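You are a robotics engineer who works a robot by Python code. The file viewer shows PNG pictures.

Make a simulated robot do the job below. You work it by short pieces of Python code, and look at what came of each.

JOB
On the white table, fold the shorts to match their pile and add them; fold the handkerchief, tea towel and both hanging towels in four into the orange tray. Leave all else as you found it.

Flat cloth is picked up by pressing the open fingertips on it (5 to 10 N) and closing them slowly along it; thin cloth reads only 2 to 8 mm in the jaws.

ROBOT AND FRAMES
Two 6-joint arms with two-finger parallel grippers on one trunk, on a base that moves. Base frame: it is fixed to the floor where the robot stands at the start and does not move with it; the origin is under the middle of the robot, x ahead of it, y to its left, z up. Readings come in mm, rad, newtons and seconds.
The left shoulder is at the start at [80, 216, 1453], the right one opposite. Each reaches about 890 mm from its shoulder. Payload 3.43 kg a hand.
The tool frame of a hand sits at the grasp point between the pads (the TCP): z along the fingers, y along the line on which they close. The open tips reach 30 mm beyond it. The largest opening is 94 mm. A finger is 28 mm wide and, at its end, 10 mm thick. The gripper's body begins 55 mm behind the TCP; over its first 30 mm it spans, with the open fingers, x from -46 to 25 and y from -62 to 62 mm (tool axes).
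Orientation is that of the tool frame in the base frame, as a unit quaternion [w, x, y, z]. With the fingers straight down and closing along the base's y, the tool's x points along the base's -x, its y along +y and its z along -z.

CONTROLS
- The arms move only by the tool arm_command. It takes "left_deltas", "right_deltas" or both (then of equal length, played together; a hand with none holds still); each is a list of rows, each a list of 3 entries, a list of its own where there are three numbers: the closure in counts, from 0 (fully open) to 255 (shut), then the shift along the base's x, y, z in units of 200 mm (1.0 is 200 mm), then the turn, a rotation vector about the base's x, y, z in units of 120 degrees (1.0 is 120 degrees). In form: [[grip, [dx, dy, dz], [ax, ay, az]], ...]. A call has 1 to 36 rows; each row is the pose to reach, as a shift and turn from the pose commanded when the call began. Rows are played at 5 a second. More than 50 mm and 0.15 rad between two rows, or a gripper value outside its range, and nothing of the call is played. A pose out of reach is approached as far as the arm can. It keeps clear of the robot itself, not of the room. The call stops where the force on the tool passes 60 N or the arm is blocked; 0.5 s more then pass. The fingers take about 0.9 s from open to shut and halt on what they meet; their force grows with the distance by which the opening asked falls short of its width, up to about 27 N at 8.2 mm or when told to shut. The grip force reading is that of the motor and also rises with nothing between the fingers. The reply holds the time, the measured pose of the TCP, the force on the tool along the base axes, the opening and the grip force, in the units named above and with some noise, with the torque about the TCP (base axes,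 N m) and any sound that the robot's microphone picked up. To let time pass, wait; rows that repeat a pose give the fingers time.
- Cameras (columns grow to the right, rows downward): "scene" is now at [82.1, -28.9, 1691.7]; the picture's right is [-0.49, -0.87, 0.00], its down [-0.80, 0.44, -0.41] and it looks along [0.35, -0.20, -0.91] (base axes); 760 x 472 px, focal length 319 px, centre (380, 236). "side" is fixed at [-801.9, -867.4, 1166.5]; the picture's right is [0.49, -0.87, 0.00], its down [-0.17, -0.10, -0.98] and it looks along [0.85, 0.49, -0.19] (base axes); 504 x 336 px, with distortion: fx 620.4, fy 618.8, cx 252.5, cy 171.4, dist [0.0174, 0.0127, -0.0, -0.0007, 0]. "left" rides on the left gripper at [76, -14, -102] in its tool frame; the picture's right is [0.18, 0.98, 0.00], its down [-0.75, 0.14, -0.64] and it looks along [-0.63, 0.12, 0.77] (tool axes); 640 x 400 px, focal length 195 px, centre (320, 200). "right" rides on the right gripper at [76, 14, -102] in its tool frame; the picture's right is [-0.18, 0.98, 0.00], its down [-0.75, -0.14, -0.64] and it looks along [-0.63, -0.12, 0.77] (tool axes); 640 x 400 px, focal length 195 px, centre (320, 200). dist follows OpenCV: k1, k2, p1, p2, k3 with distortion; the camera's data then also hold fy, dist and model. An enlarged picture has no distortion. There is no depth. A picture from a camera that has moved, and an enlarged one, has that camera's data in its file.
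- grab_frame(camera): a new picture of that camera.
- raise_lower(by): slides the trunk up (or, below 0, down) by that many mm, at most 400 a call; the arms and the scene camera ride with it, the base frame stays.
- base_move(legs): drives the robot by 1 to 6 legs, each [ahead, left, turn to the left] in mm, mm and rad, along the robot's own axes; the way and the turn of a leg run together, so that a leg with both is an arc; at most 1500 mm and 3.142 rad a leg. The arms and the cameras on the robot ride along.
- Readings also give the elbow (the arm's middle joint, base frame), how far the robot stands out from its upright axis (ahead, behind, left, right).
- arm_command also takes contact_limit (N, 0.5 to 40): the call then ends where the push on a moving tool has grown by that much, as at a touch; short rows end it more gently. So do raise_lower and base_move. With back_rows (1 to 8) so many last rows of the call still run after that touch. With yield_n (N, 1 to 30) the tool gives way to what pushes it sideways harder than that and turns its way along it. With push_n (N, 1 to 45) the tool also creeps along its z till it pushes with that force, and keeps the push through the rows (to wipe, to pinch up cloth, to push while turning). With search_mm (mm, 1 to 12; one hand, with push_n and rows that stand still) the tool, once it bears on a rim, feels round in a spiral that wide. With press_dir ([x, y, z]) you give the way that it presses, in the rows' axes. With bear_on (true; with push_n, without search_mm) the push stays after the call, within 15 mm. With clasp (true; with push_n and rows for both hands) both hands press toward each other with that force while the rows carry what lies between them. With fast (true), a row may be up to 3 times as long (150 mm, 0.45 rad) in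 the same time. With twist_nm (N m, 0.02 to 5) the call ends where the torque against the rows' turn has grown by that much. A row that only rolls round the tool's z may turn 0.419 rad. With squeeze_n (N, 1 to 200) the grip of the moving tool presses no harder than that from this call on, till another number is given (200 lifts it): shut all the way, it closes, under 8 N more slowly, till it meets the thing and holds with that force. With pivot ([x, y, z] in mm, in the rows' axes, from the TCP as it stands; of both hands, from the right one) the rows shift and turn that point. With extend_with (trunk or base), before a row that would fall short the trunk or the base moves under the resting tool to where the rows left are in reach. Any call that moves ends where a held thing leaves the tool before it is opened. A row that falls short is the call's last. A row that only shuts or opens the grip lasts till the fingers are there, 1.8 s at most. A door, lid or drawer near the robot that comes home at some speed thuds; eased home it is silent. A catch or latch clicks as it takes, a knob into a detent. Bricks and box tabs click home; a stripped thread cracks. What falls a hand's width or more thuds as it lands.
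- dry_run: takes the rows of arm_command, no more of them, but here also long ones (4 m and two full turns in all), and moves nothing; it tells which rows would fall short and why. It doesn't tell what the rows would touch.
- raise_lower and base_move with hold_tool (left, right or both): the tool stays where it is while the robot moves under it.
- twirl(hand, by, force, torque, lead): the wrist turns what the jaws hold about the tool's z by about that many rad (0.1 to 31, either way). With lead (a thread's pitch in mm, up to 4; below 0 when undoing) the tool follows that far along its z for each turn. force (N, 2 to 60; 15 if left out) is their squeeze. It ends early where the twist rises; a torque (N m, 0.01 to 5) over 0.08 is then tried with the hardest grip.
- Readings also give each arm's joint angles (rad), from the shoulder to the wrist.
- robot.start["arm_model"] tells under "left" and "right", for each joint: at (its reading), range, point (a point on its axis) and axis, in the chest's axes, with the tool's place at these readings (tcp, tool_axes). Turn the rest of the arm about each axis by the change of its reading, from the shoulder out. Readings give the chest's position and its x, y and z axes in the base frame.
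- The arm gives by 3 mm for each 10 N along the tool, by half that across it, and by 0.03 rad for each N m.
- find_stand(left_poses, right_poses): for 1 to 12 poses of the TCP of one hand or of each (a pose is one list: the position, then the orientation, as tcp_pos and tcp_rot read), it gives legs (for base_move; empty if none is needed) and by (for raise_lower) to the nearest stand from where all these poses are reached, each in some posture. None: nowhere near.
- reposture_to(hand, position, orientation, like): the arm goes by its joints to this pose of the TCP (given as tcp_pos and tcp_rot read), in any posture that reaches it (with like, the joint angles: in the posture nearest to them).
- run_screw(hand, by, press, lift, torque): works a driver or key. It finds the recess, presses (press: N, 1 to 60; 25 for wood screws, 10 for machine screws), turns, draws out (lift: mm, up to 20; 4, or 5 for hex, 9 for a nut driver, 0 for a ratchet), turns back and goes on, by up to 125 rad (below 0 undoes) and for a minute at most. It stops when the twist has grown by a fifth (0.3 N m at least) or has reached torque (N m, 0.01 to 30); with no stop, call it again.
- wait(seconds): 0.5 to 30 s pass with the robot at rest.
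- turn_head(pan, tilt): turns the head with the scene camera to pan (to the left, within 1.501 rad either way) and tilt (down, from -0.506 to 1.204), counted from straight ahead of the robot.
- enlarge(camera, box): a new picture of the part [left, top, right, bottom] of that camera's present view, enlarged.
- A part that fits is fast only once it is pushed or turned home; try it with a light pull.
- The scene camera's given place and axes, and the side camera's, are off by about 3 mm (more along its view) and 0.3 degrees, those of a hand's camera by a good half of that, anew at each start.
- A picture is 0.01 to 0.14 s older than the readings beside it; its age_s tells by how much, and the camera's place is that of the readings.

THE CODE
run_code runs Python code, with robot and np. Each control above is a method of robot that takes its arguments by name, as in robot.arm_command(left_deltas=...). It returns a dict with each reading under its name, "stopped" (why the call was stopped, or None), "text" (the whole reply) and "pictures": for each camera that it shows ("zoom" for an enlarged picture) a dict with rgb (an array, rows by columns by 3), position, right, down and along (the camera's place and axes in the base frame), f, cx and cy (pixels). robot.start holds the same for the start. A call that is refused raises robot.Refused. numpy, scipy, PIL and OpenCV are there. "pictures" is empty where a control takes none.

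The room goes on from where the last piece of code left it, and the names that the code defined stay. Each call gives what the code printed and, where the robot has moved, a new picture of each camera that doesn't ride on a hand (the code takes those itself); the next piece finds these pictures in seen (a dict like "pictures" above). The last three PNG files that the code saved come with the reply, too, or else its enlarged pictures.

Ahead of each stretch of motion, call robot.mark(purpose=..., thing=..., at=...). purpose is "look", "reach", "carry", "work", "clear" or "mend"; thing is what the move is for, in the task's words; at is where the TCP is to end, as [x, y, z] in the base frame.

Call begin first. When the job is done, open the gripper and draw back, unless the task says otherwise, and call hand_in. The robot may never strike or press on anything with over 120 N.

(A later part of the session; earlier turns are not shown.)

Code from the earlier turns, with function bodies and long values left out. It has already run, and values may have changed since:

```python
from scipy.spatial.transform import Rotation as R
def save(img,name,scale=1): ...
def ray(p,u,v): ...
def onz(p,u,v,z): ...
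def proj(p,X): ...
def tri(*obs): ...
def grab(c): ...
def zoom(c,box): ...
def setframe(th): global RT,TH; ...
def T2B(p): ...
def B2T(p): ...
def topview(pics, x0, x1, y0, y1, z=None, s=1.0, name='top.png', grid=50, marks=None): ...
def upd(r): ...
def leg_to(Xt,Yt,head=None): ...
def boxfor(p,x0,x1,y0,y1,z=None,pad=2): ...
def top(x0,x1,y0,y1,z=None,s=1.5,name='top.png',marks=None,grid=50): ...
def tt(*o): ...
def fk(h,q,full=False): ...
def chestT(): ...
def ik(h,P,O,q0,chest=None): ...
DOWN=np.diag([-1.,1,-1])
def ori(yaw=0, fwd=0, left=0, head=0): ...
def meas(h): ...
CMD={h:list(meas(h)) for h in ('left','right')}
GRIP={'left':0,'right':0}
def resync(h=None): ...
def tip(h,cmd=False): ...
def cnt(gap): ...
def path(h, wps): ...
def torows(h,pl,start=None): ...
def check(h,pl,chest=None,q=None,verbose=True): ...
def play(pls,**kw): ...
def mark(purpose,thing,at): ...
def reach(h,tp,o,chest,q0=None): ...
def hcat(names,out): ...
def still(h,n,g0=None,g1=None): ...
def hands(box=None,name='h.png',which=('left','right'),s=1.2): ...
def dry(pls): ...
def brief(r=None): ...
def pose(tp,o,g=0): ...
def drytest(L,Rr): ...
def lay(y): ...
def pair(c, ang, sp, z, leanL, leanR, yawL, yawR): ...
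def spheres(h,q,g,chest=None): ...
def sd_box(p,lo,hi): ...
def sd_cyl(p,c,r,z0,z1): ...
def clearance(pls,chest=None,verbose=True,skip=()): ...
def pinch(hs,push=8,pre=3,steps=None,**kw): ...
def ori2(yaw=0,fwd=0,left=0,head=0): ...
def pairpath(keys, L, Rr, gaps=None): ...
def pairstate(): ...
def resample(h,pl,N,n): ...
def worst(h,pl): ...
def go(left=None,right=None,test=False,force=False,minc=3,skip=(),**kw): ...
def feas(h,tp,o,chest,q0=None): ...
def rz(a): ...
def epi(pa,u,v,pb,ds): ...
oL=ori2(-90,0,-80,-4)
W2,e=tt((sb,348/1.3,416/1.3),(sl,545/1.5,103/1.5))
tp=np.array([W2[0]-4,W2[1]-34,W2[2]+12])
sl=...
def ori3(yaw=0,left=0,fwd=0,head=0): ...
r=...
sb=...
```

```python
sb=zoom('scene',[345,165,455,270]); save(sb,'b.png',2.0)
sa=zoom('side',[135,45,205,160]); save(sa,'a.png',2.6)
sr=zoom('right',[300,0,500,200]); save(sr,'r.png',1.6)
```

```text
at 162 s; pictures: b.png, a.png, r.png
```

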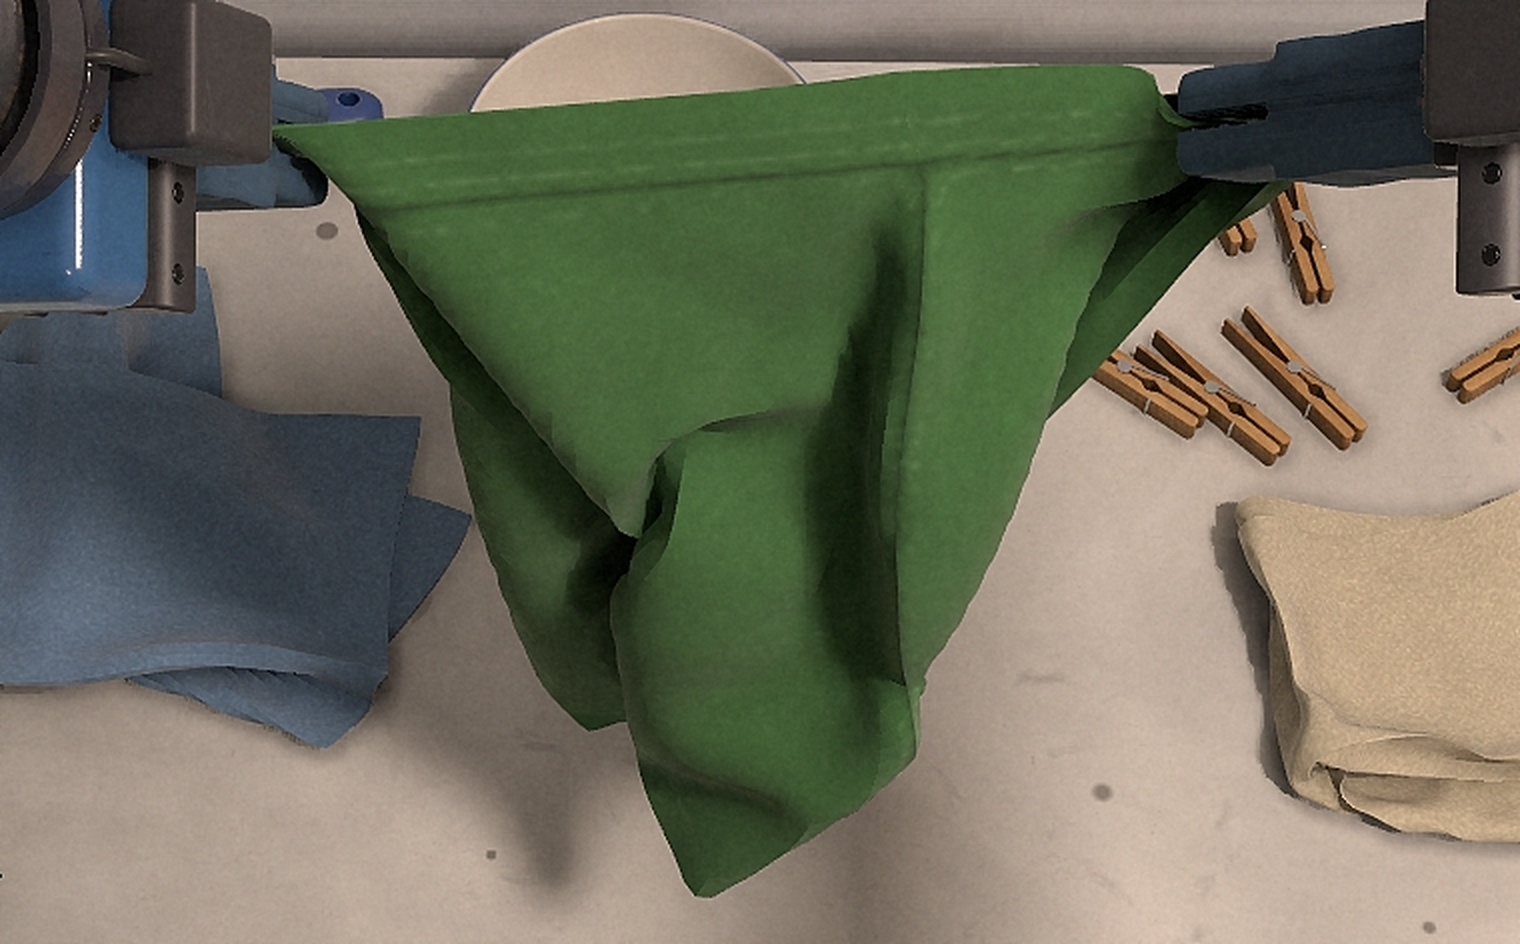

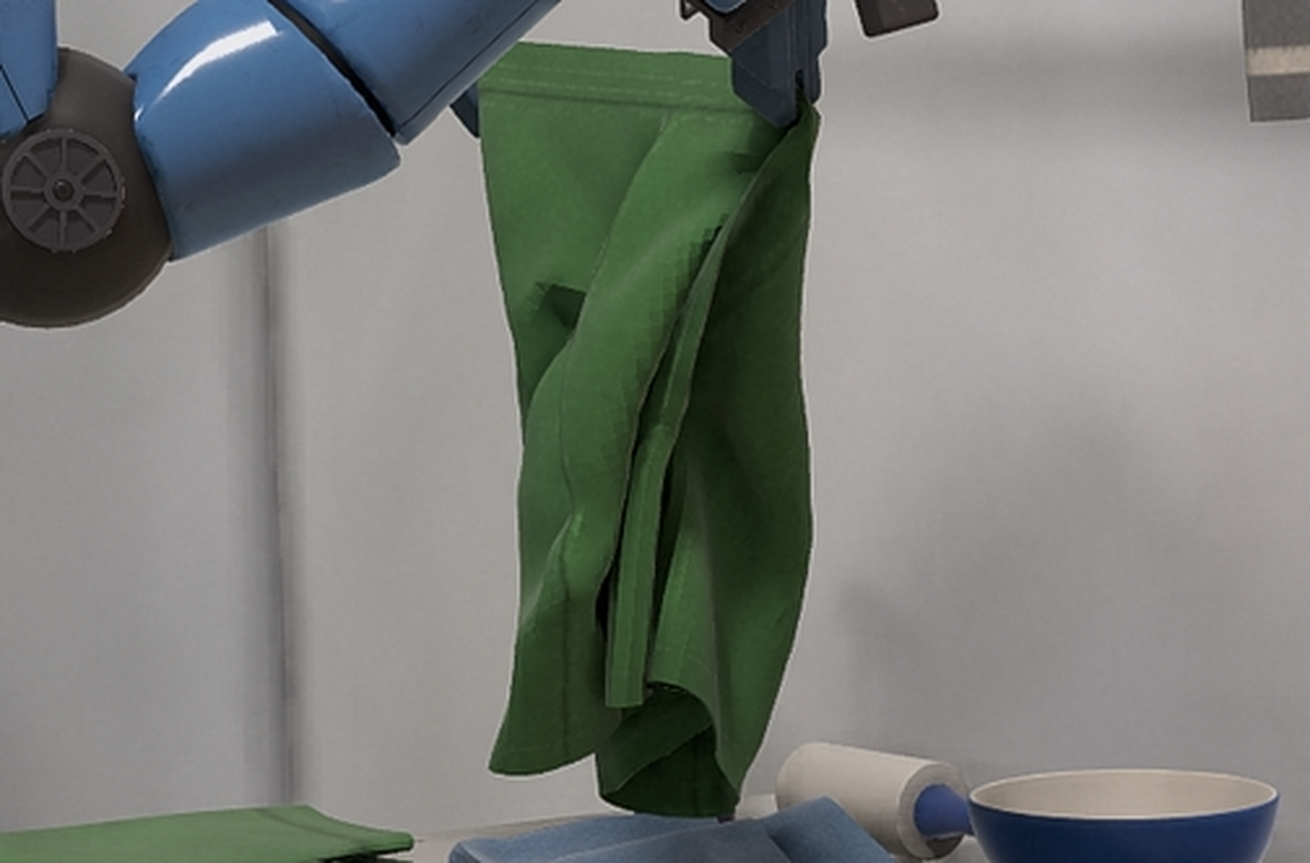

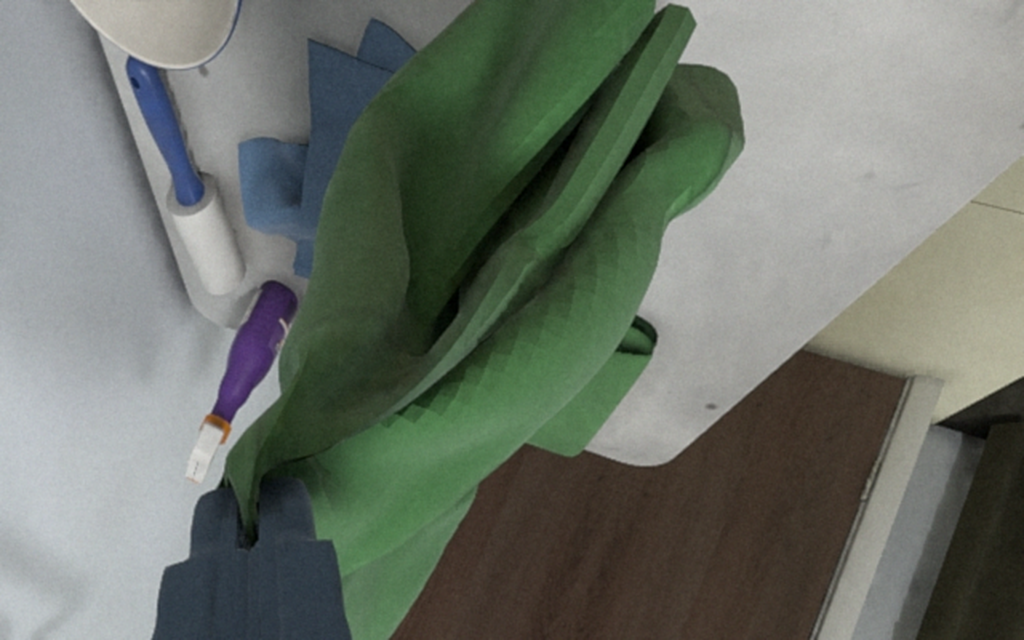

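```python
mark('mend','shorts',[430,750,785])
def lay2(y,yaw,l0,l1,dz=0):
    f=lambda t:l0+(l1-l0)*t
    return [(5,[700,y,1090+dz],ori3(yaw,f(.2),36),None),(3,[655,y,1030+dz],ori3(yaw,f(.4),36),None),(4,[560,y,905+dz],ori3(yaw,f(.7),36),None),(4,[470,y,795],ori3(yaw,f(1),36),None),(2,[440,y,760],ori3(yaw,f(1),36),None)]
r=go(left=lay2(744,-90,-22,-15),right=lay2(516,90,40,22,4))
if r:
    zt=top(380,800,420,840,s=2.2)
    hp=hands(s=1.3)
```

```text
left rows 18 step 42 mm 0.015 rad, joint step 0.11 bad [] q end [-0.55, -0.28, 0.0, 1.48, -0.15, -0.53, -1.01]
right rows 18 step 42 mm 0.024 rad, joint step 0.12 bad [] q end [0.3, -0.32, 0.0, 1.48, 0.78, -0.83, -2.44]
clearance (mm,row,part) {'arms': (201, 17, 3, 3)}
t 166.3 stopped None | base [ 40.7 702. ] dh 0.001 chest z 1452.6
   left tip [443.6 743.4 758.1] F [ 1.  -0.3  1.3] gap 6.2 gf 13.6 q [-0.54, -0.27, 0.0, 1.46, -0.14, -0.53, -1.02]
   right tip [443.  516.  757.8] F [3.4 0.  1.8] gap 2.9 gf 26.8 q [0.29, -0.31, 0.0, 1.46, 0.78, -0.82, -2.44]
at 166 s; pictures: scene, side, top.png, h.png
```

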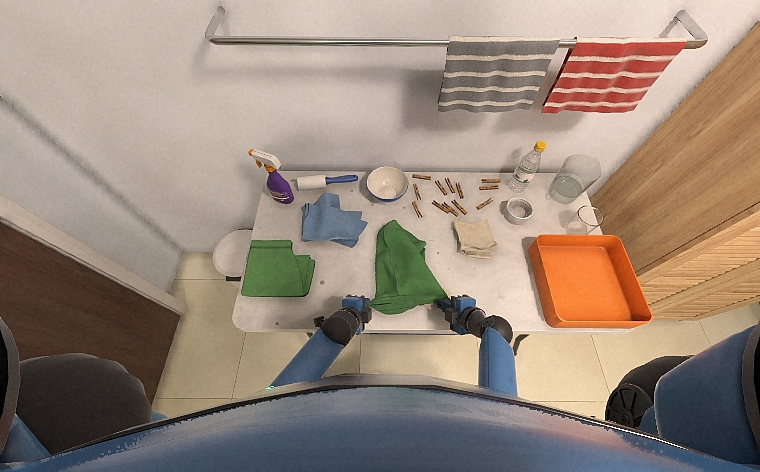

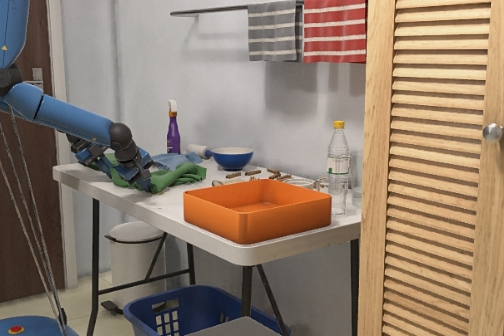

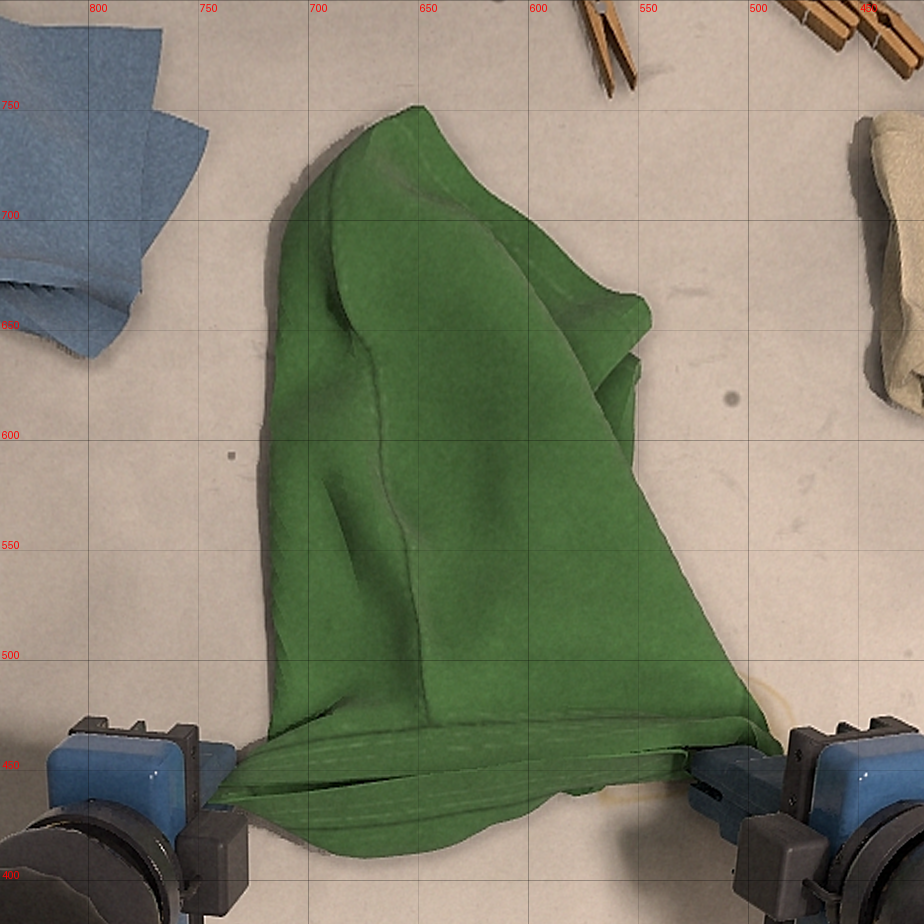

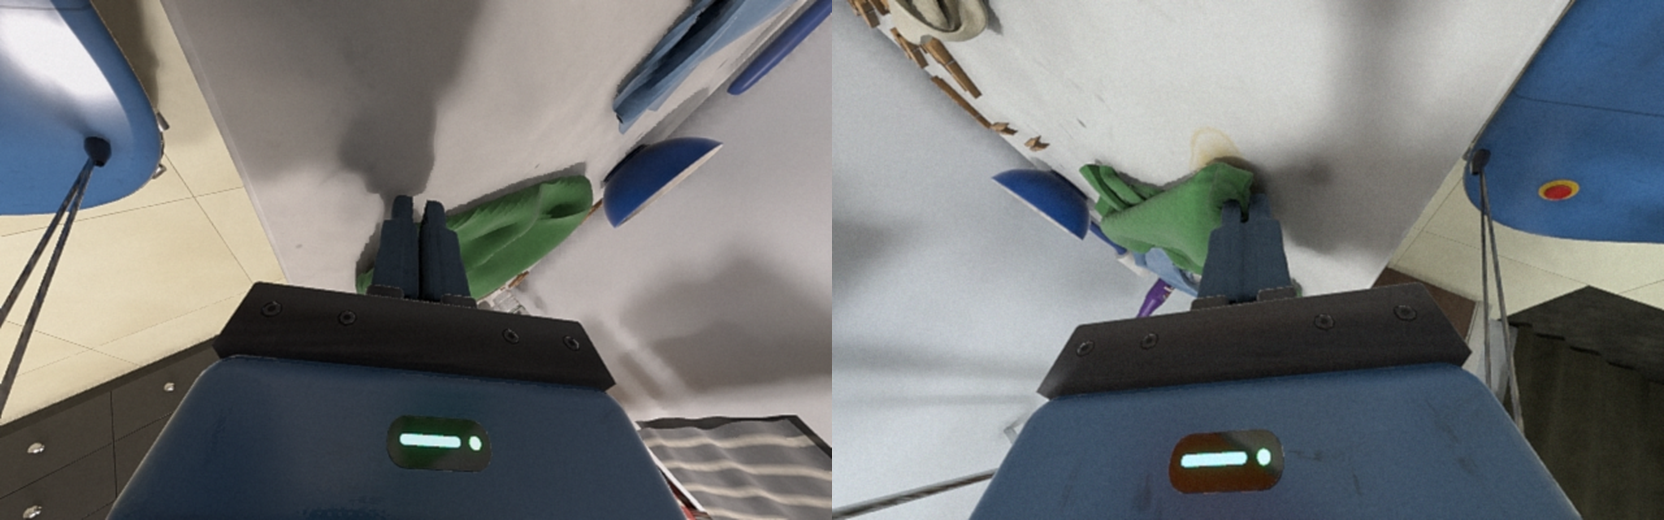

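```python
mark('mend','shorts',[430,720,850])
r=go(left=[(3,[436,746,763],None,26),(3,[410,752,775],ori3(-90,-15,22),30),(8,[430,740,830],ori(-15,5),36)],
     right=[(3,[436,514,764],None,26),(3,[412,506,778],ori3(90,18,22),30),(8,[470,420,880],ori3(90,35,15),46)])
if r:
    zt=top(380,620,460,780,z=755,s=3.2)
    hp=hands(s=1.3)
```

```text
left rows 17 step 11 mm 0.144 rad, joint step 0.20 bad [] q end [-0.55, -0.05, 0.0, 1.66, -0.05, -1.53, 0.29]
right rows 17 step 25 mm 0.070 rad, joint step 0.12 bad [] q end [0.59, 0.01, 0.0, 1.6, 0.65, -1.75, -2.17]
clearance (mm,row,part) {'arms': (201, 0, 3, 3)}
t 171.0 stopped None | base [ 40.7 702. ] dh 0.001 chest z 1452.6
   left tip [434.4 739.3 828. ] F [ 0.2 -1.9 -0.2] gap 36.2 gf 0.0 q [-0.54, -0.03, 0.0, 1.64, -0.04, -1.53, 0.28]
   right tip [473.9 419.9 878.1] F [ 0.5 -1.  -3. ] gap 45.6 gf 0.1 q [0.59, 0.02, 0.0, 1.58, 0.65, -1.74, -2.17]
at 171 s; pictures: scene, side, top.png, h.png
```

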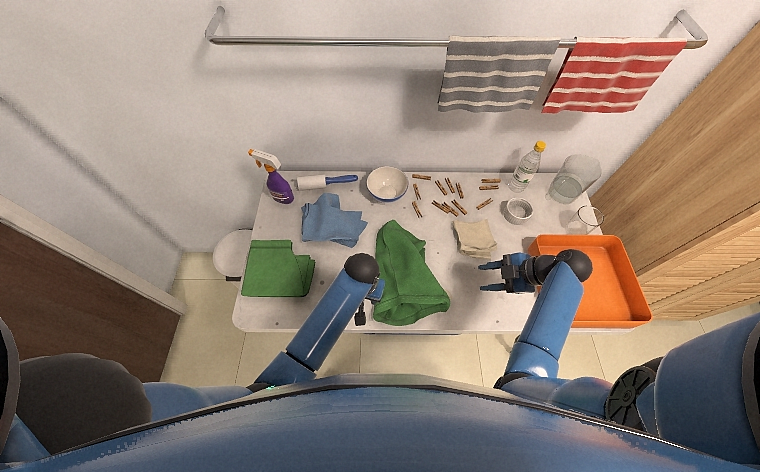

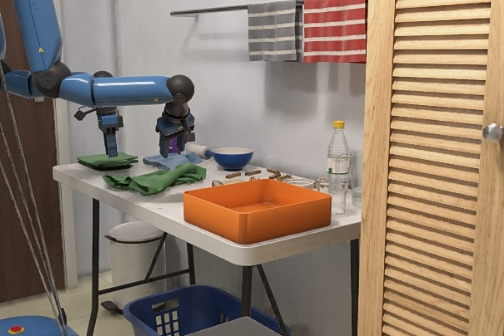

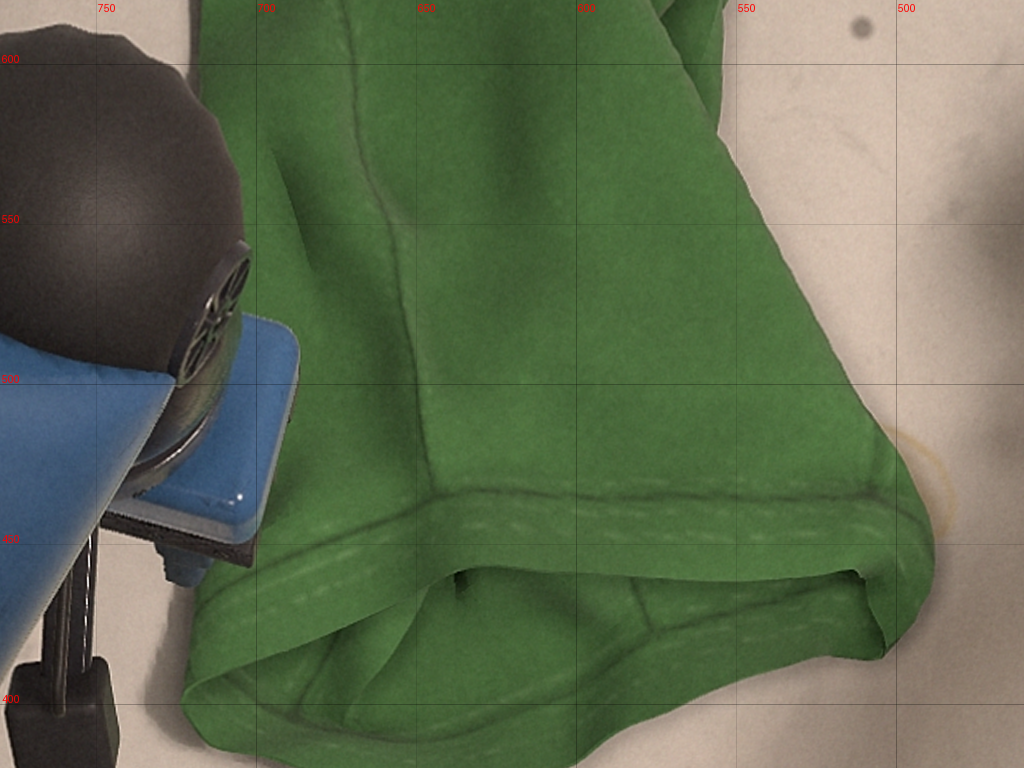

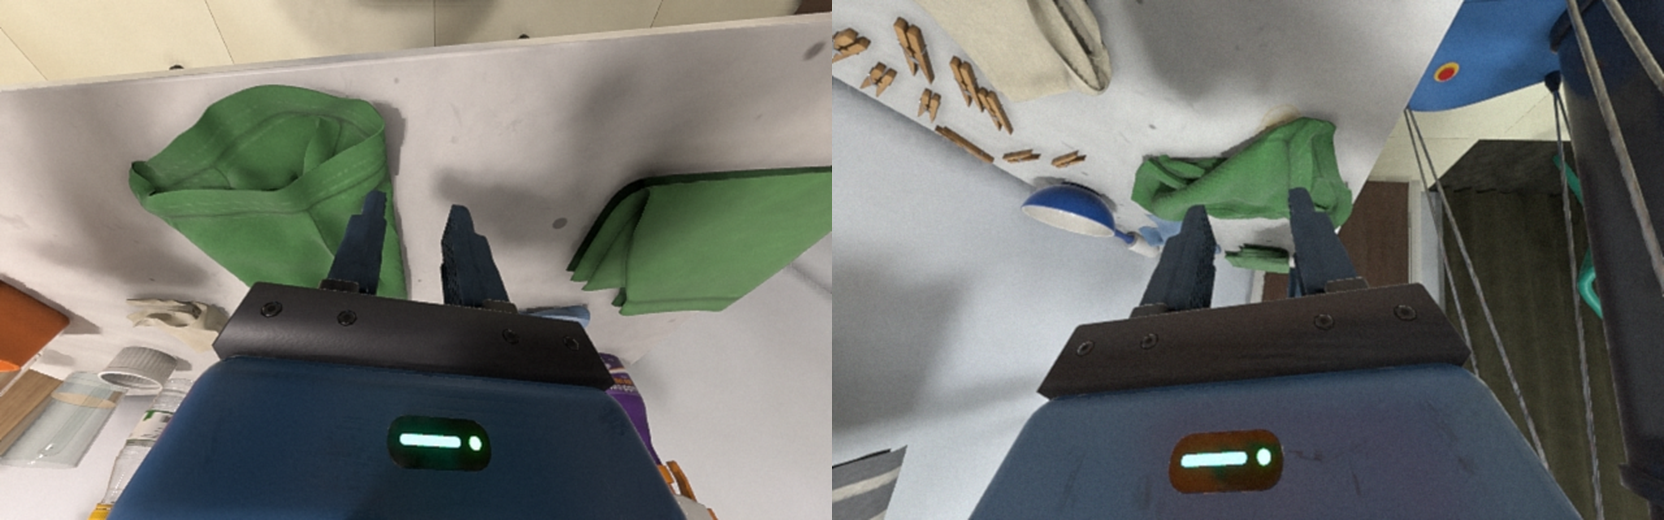

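```python
mark('mend','shorts',[456,642,778])
r=go(left=[(5,[452,655,795],ori(8,1),38),(3,[456,642,752],ori(10,0),38)])
if r:
    hp0=hands([200,60,440,210],which=['left'],s=1.3,name='h0.png')
    pinch(['left'],pre=4,steps=[27,16])
    hp=hands([200,60,440,210],which=['left'],s=1.3)
```

```text
left rows 8 step 25 mm 0.081 rad, joint step 0.13 bad [] q end [-0.69, 0.29, 0.0, 0.97, 0.0, -1.27, 0.86]
clearance (mm,row,part) {'arms': (151, 6, 3, 6)}
t 172.9 stopped None | base [ 40.7 702. ] dh 0.001 chest z 1452.6
   left tip [460.5 641.6 750.2] F [-1.9  0.4  1.9] gap 36.2 gf 0.1 q [-0.68, 0.32, 0.0, 0.94, 0.0, -1.26, 0.86]
   right tip [473.9 419.6 877.8] F [ 1.6 -2.2 -1.9] gap 45.6 gf 0.1 q [0.59, 0.02, 0.0, 1.58, 0.65, -1.74, -2.17]
t 180.5 stopped None | base [ 40.7 702. ] dh 0.001 chest z 1452.6
   left tip [460.9 640.6 744.8] F [-0.   0.1  7.8] gap 7.9 gf 4.6 q [-0.68, 0.32, 0.0, 0.91, 0.01, -1.23, 0.85]
   right tip [473.3 419.8 878.3] F [ 1.4 -2.1 -1.9] gap 45.6 gf 0.1 q [0.59, 0.02, 0.0, 1.58, 0.65, -1.74, -2.17]
at 181 s; pictures: scene, side, h0.png, h.png
```

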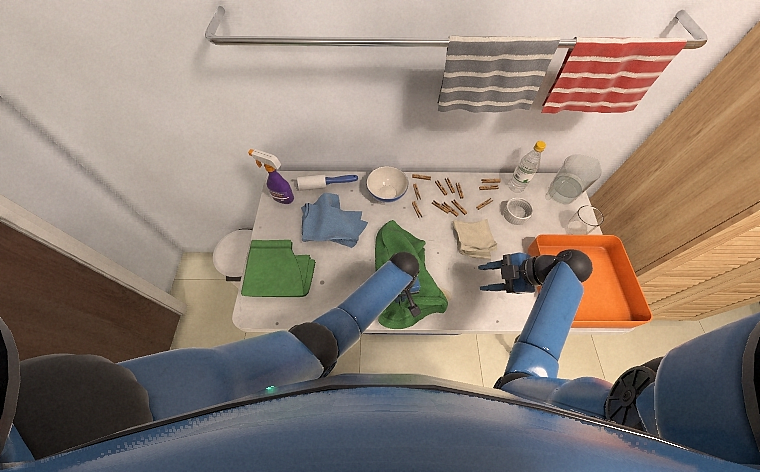

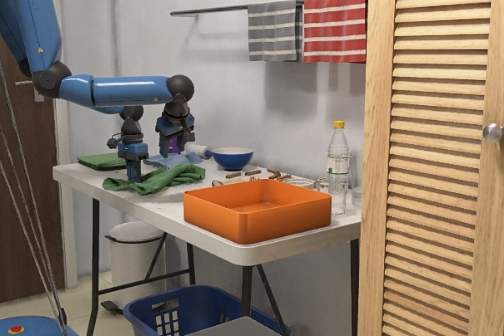

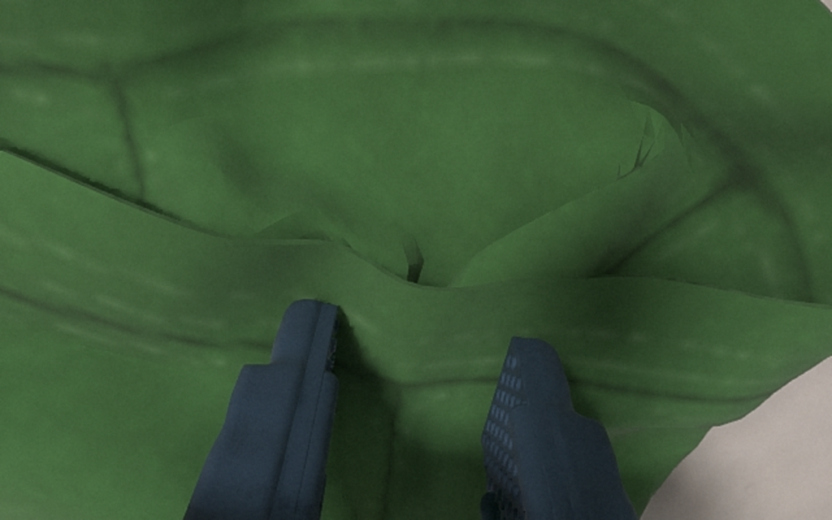

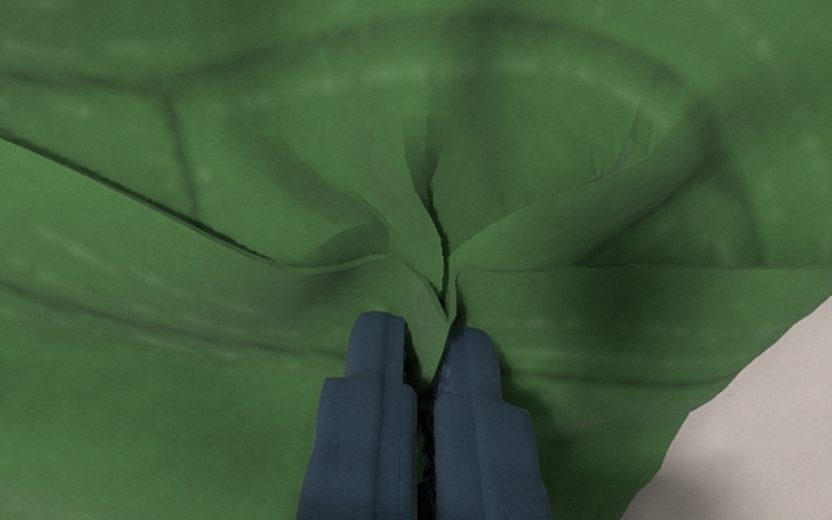

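```python
def play(pls,**kw):
    n=max(len(v) for v in pls.values())
    pls={h:v+[v[-1]]*(n-len(v)) for h,v in pls.items()}
    out=None
    k=int(np.ceil(n/36)); sz=int(np.ceil(n/k))
    for a in range(0,n,sz):
        part={h:v[a:a+sz] for h,v in pls.items()}
        out=upd(robot.arm_command(**{h+'_deltas':torows(h,v) for h,v in part.items()},**kw))
        bad=False
        for h,v in part.items():
            CMD[h]=[v[-1][0].copy(),v[-1][1].copy()]; GRIP[h]=v[-1][2]
            P,O=meas(h)
            if np.linalg.norm(P-CMD[h][0])>9 and not kw.get('push_n'): print('  !!',h,'off by',P-CMD[h][0]); bad=True
            if a+sz>=n or bad or out['stopped']: resync(h)
        if out['stopped'] or bad: break
    return out
resync()
mark('mend','shorts',[520,700,900])
r=go(left=[(2,[461,641,752],None,None),(6,[490,665,860],ori3(35,-10,8),None)])
if r:
    hp=hands(s=1.3)
    save(zoom('side',[80,100,230,200]),'s.png',2)
```

```text
left rows 8 step 29 mm 0.079 rad, joint step 0.11 bad [] q end [-0.56, 0.11, 0.0, 1.55, 0.07, -1.45, 1.16]
clearance (mm,row,part) {'arms': (151, 1, 3, 6)}
t 182.8 stopped None | base [ 40.7 702. ] dh 0.001 chest z 1452.5
   left tip [489.  666.6 856.7] F [-0.2 -0.7 -2. ] gap 5.0 gf 27.2 q [-0.56, 0.12, 0.0, 1.54, 0.08, -1.45, 1.15]
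   right tip [473.7 419.9 878.1] F [ 1.5 -2.3 -1.8] gap 45.6 gf 0.1 q [0.59, 0.02, 0.0, 1.58, 0.65, -1.74, -2.17]
at 183 s; pictures: scene, side, h.png, s.png
```

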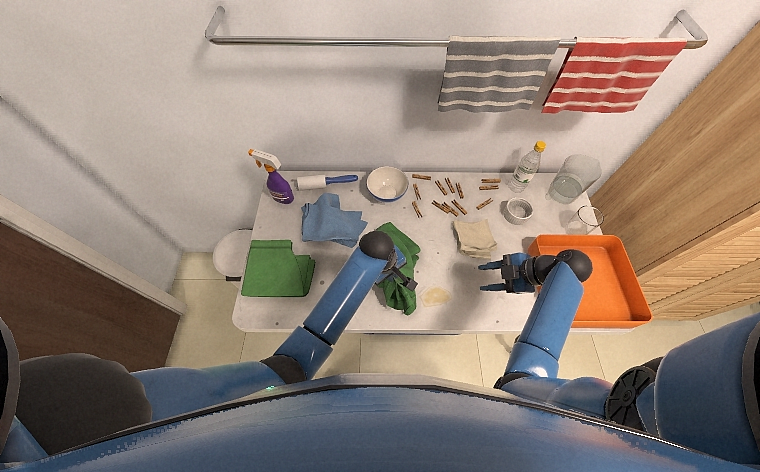

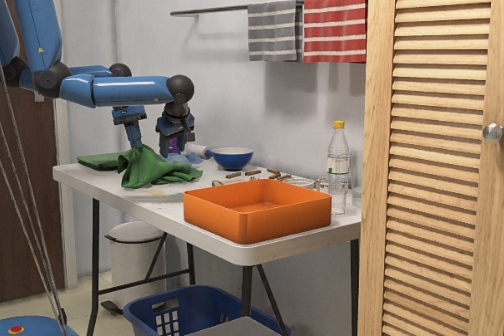

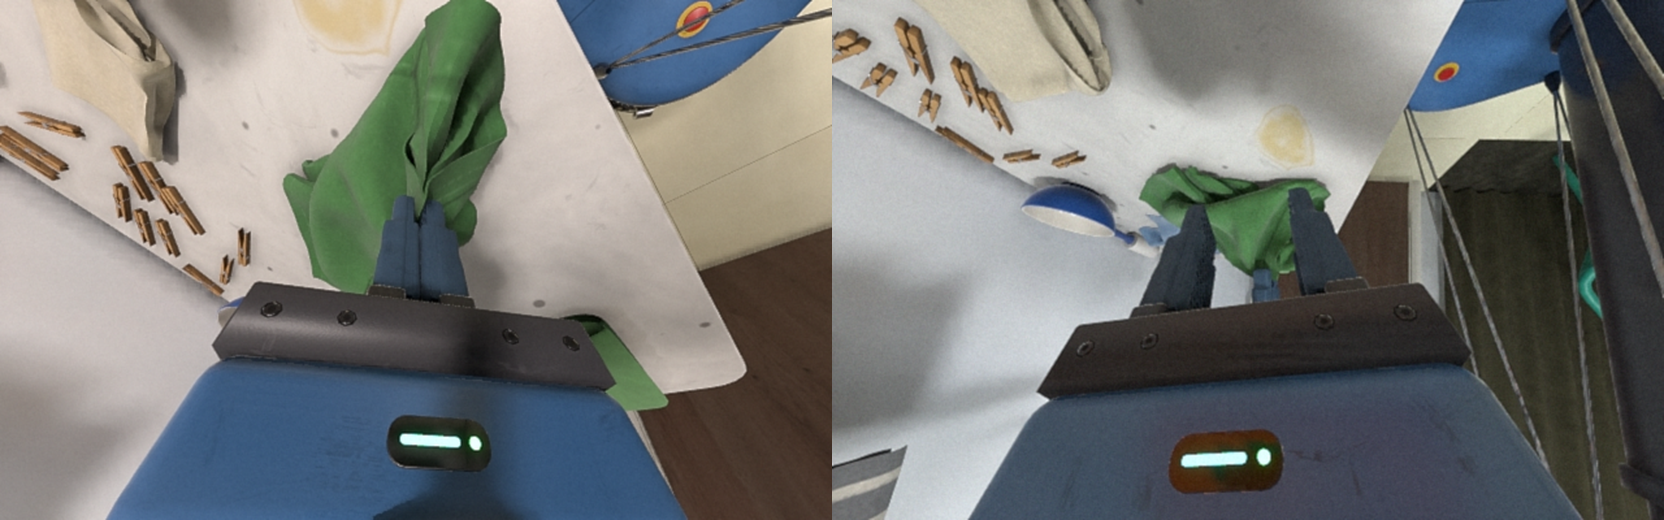

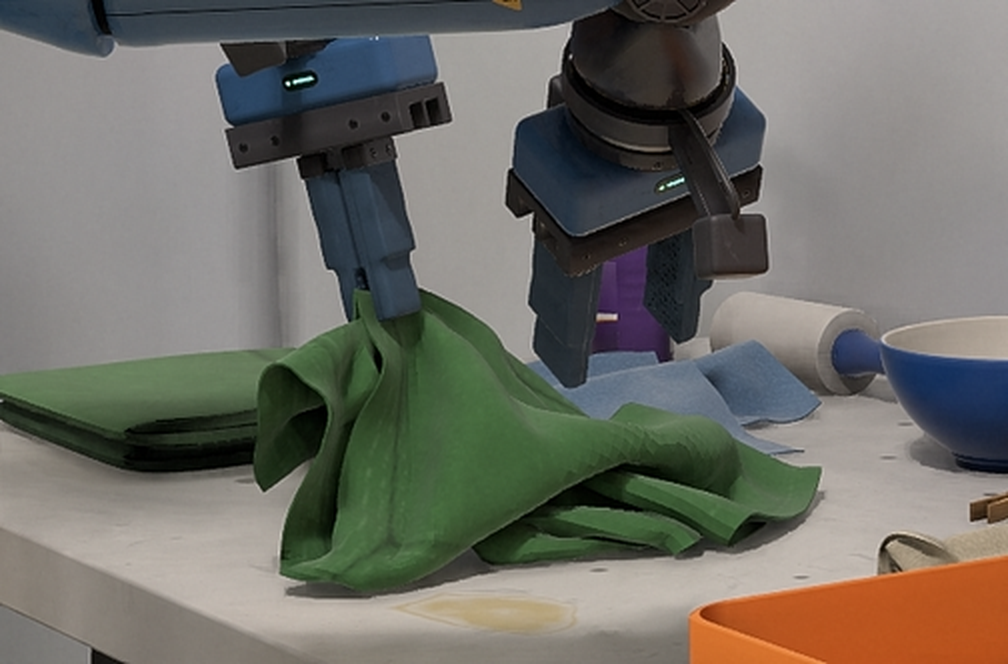

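```python
mark('mend','shorts',[590,775,1180])
r=go(left=[(6,[560,715,1040],ori3(65,-28,18),None),(6,[600,760,1165],ori3(90,-45,28),None)],
     right=[(12,[560,480,960],ori3(90,70,10),50)])
if r:
    upd(robot.wait(seconds=2))
    sa=zoom('side',[60,20,280,190]); save(sa,'a.png',2.2)
    sb=zoom('scene',[290,130,500,290]); save(sb,'b.png',1.6)
    hp=hands(s=1.3)
```

```text
left rows 12 step 38 mm 0.099 rad, joint step 0.10 bad [] q end [0.02, 0.31, 0.0, 2.03, 0.82, -1.78, 1.76]
right rows 12 step 10 mm 0.051 rad, joint step 0.07 bad [] q end [0.49, 0.4, 0.0, 0.98, 1.13, -1.9, -2.09]
clearance (mm,row,part) {'arms': (227, 0, 3, 6)}
t 186.4 stopped None | base [ 40.8 702. ] dh 0.001 chest z 1452.6
   left tip [ 600.2  759.7 1165.1] F [ 3. -0. -1.] gap 5.0 gf 27.2 q [0.02, 0.3, 0.0, 2.03, 0.81, -1.77, 1.76]
   right tip [560.5 480.5 959.6] F [-0.7  0.  -2.4] gap 48.5 gf 0.0 q [0.49, 0.4, 0.0, 0.99, 1.13, -1.9, -2.09]
at 190 s; pictures: scene, side, a.png, b.png, h.png
```

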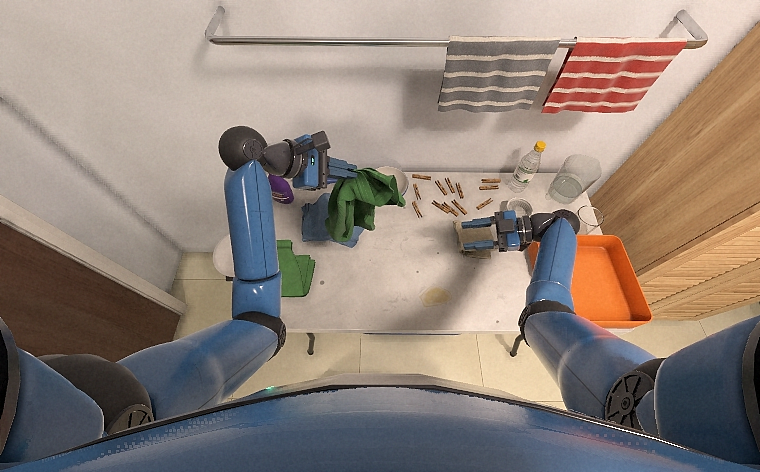

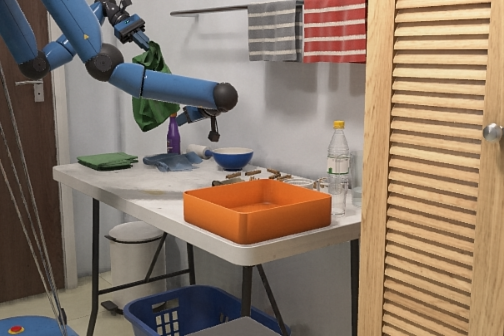

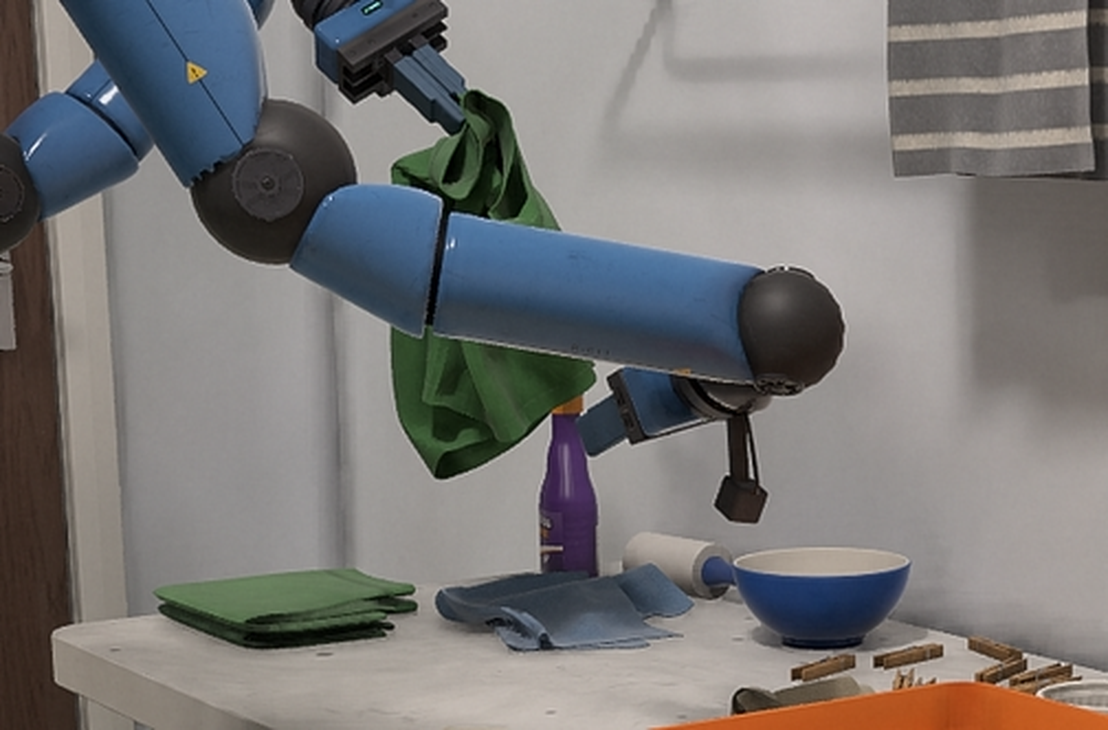

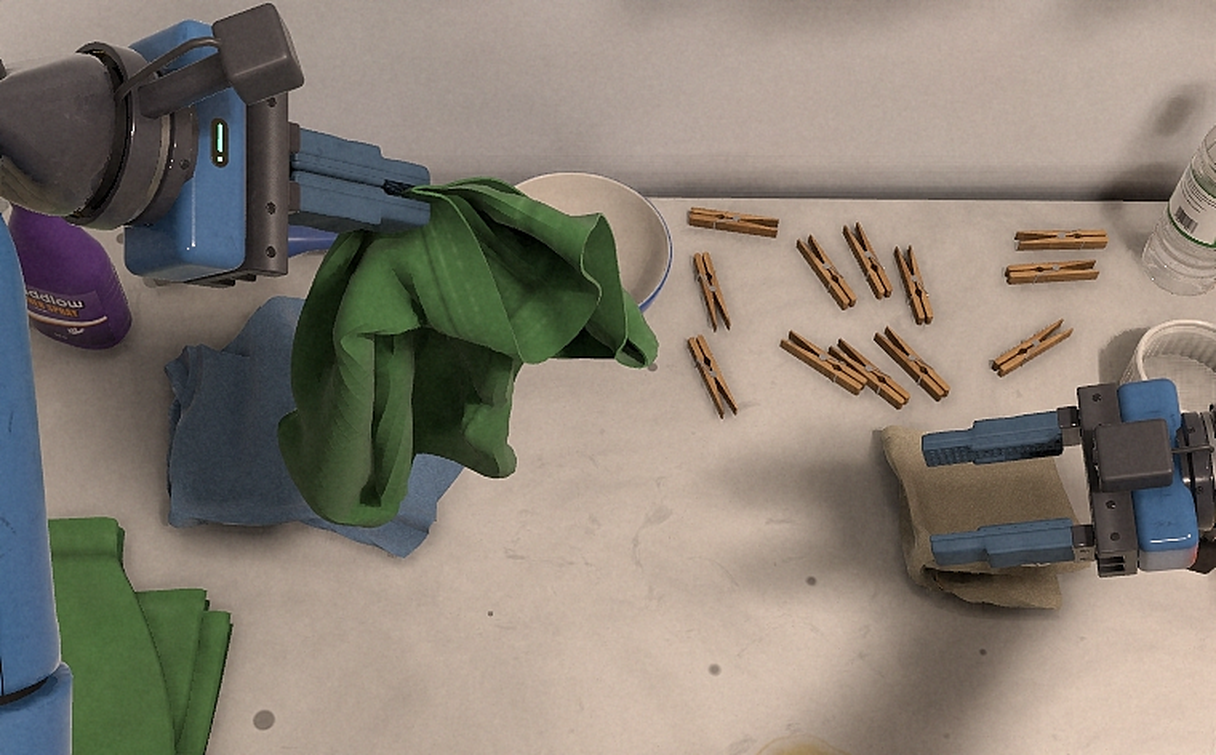

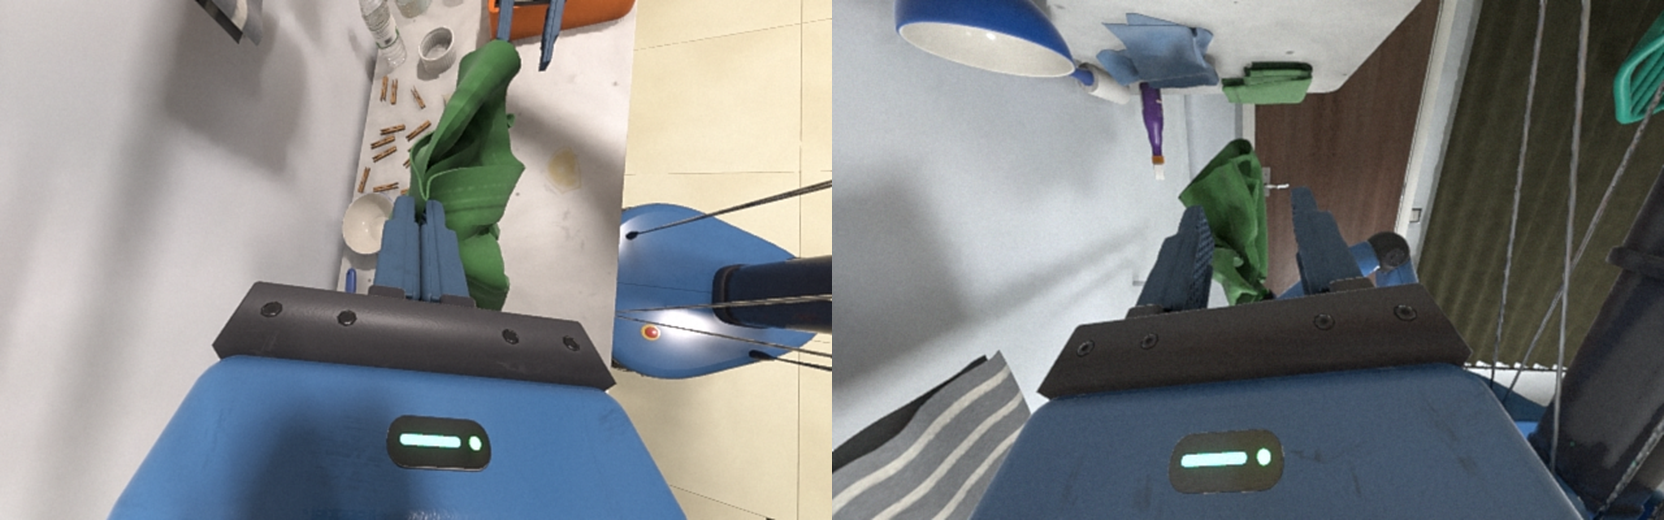

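```python
sb=zoom('scene',[335,155,425,220]); save(sb,'b.png',1.7)
sl=zoom('left',[290,10,440,170]); save(sl,'l.png',1.8)
sr=zoom('right',[240,90,380,240]); save(sr,'r.png',1.6)
```

```text
at 191 s; pictures: b.png, l.png, r.png
```

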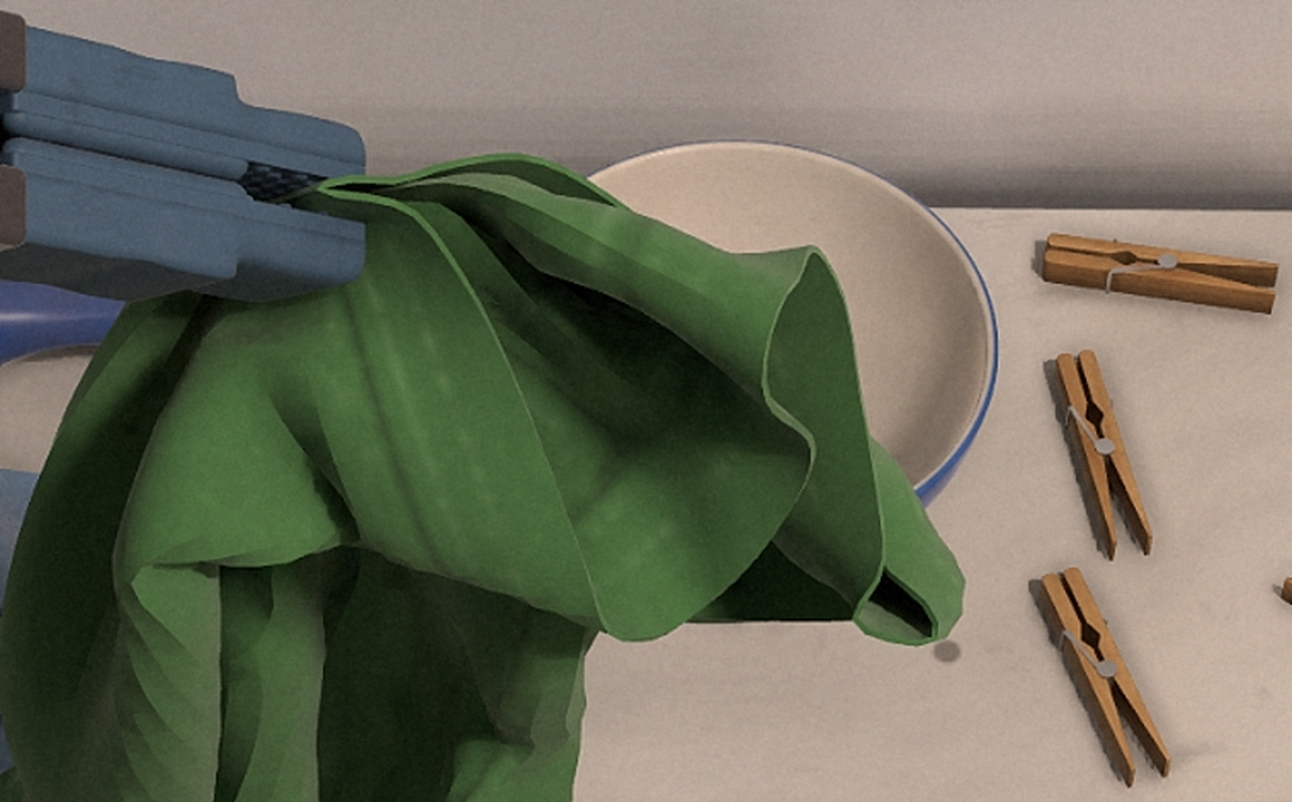

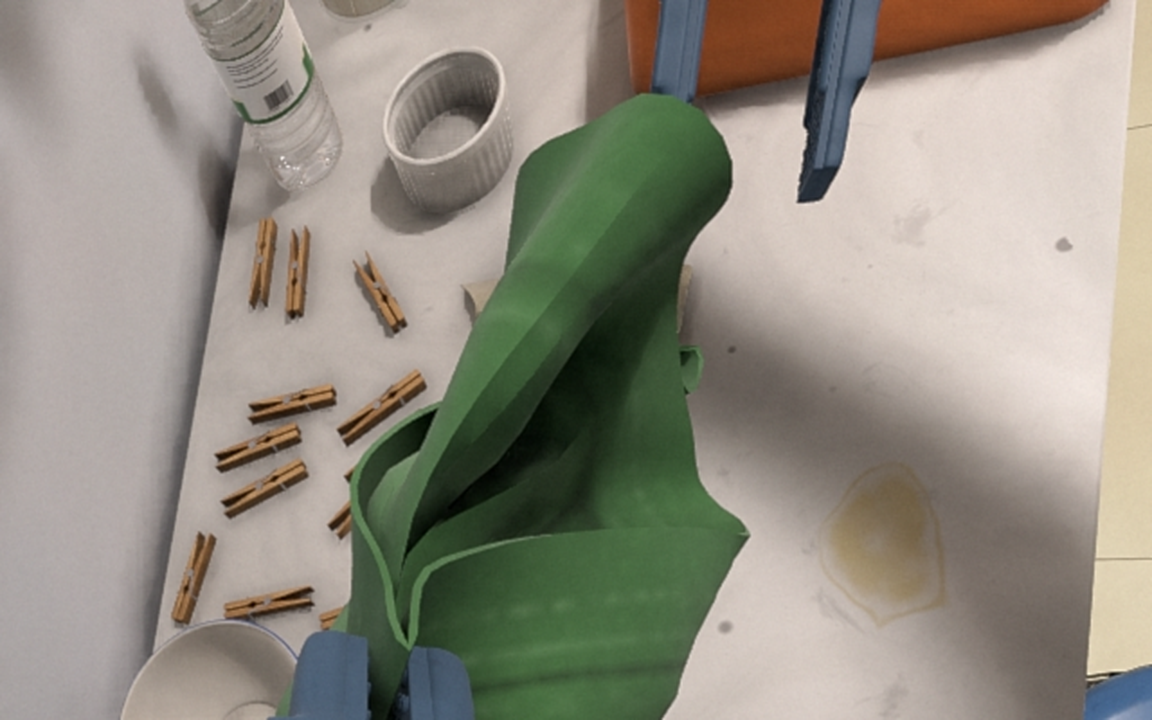

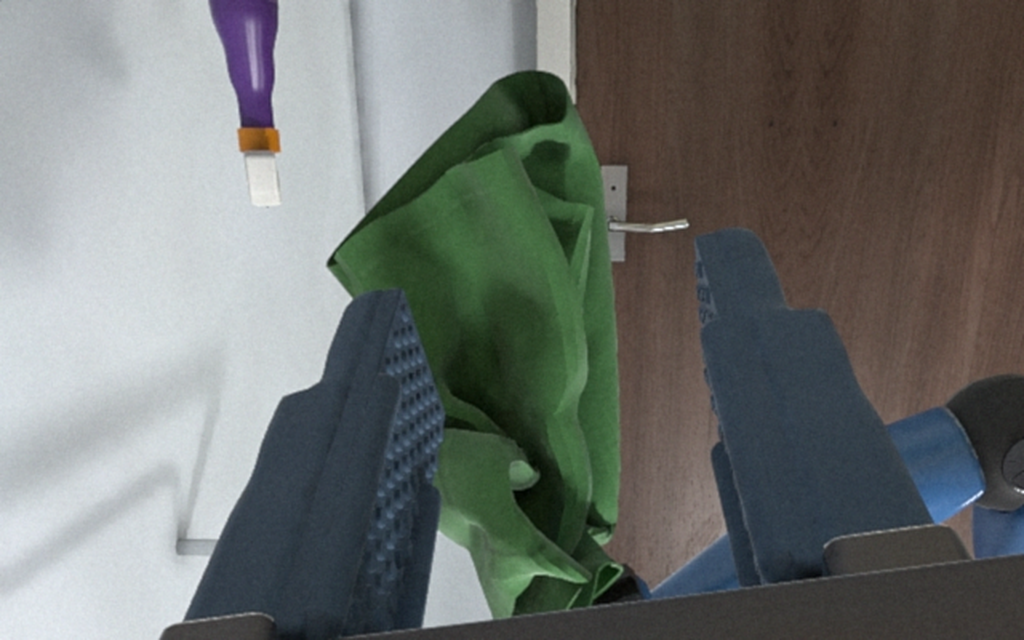

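```python
cr,e=tt((sb,815/1.7,250/1.7),(sl,660/1.8,96/1.8)); print('crest',cr,e)
print('crest2',tt((sb,768/1.7,385/1.7),(sl,730/1.8,180/1.8)))
print('small lobe',tt((sb,615/1.7,638/1.7),(sl,748/1.8,535/1.8)))
print('lobe end',tt((sb,950/1.7,600/1.7),(sl,525/1.8,160/1.8)))
for uv in [(900,640),(960,590),(880,560)]:
    print(uv,[(a.tolist(),(b*1.8).round().tolist(),(proj(sr,T2B(a))*1.6).round().tolist()) for a,b in epi(sb,uv[0]/1.7,uv[1]/1.7,sl,[740,780,820,860])])
print(tip('left'))
```

```text
crest [ 564.2  676.6 1191.3] [5.6, 5.6]
crest2 (array([ 551.8,  682.4, 1177.4]), [1.6, 1.6])
small lobe (array([ 543.9,  708. , 1116.9]), [0.7, 0.7])
lobe end (array([ 577.5,  638.6, 1121.3]), [23.9, 23.9])
(900, 640) [([561.0, 655.0, 1092.0], [686.0, 374.0], [580.0, 560.0]), ([584.0, 652.0, 1060.0], [605.0, 447.0], [526.0, 492.0]), ([607.0, 649.0, 1027.0], [546.0, 501.0], [467.0, 417.0]), ([630.0, 647.0, 994.0], [501.0, 542.0], [405.0, 335.0])]
(960, 590) [([568.0, 643.0, 1098.0], [659.0, 318.0], [563.0, 585.0]), ([592.0, 640.0, 1066.0], [581.0, 398.0], [504.0, 516.0]), ([615.0, 637.0, 1033.0], [523.0, 457.0], [443.0, 440.0]), ([638.0, 634.0, 1001.0], [479.0, 502.0], [377.0, 360.0])]
(880, 560) [([573.0, 658.0, 1101.0], [630.0, 372.0], [553.0, 575.0]), ([597.0, 656.0, 1068.0], [554.0, 446.0], [497.0, 505.0]), ([620.0, 654.0, 1036.0], [498.0, 501.0], [439.0, 434.0]), ([644.0, 651.0, 1004.0], [456.0, 543.0], [374.0, 358.0])]
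[ 600.4  759.7 1164.8]
at 191 s; pictures: none, as the robot has not moved
```

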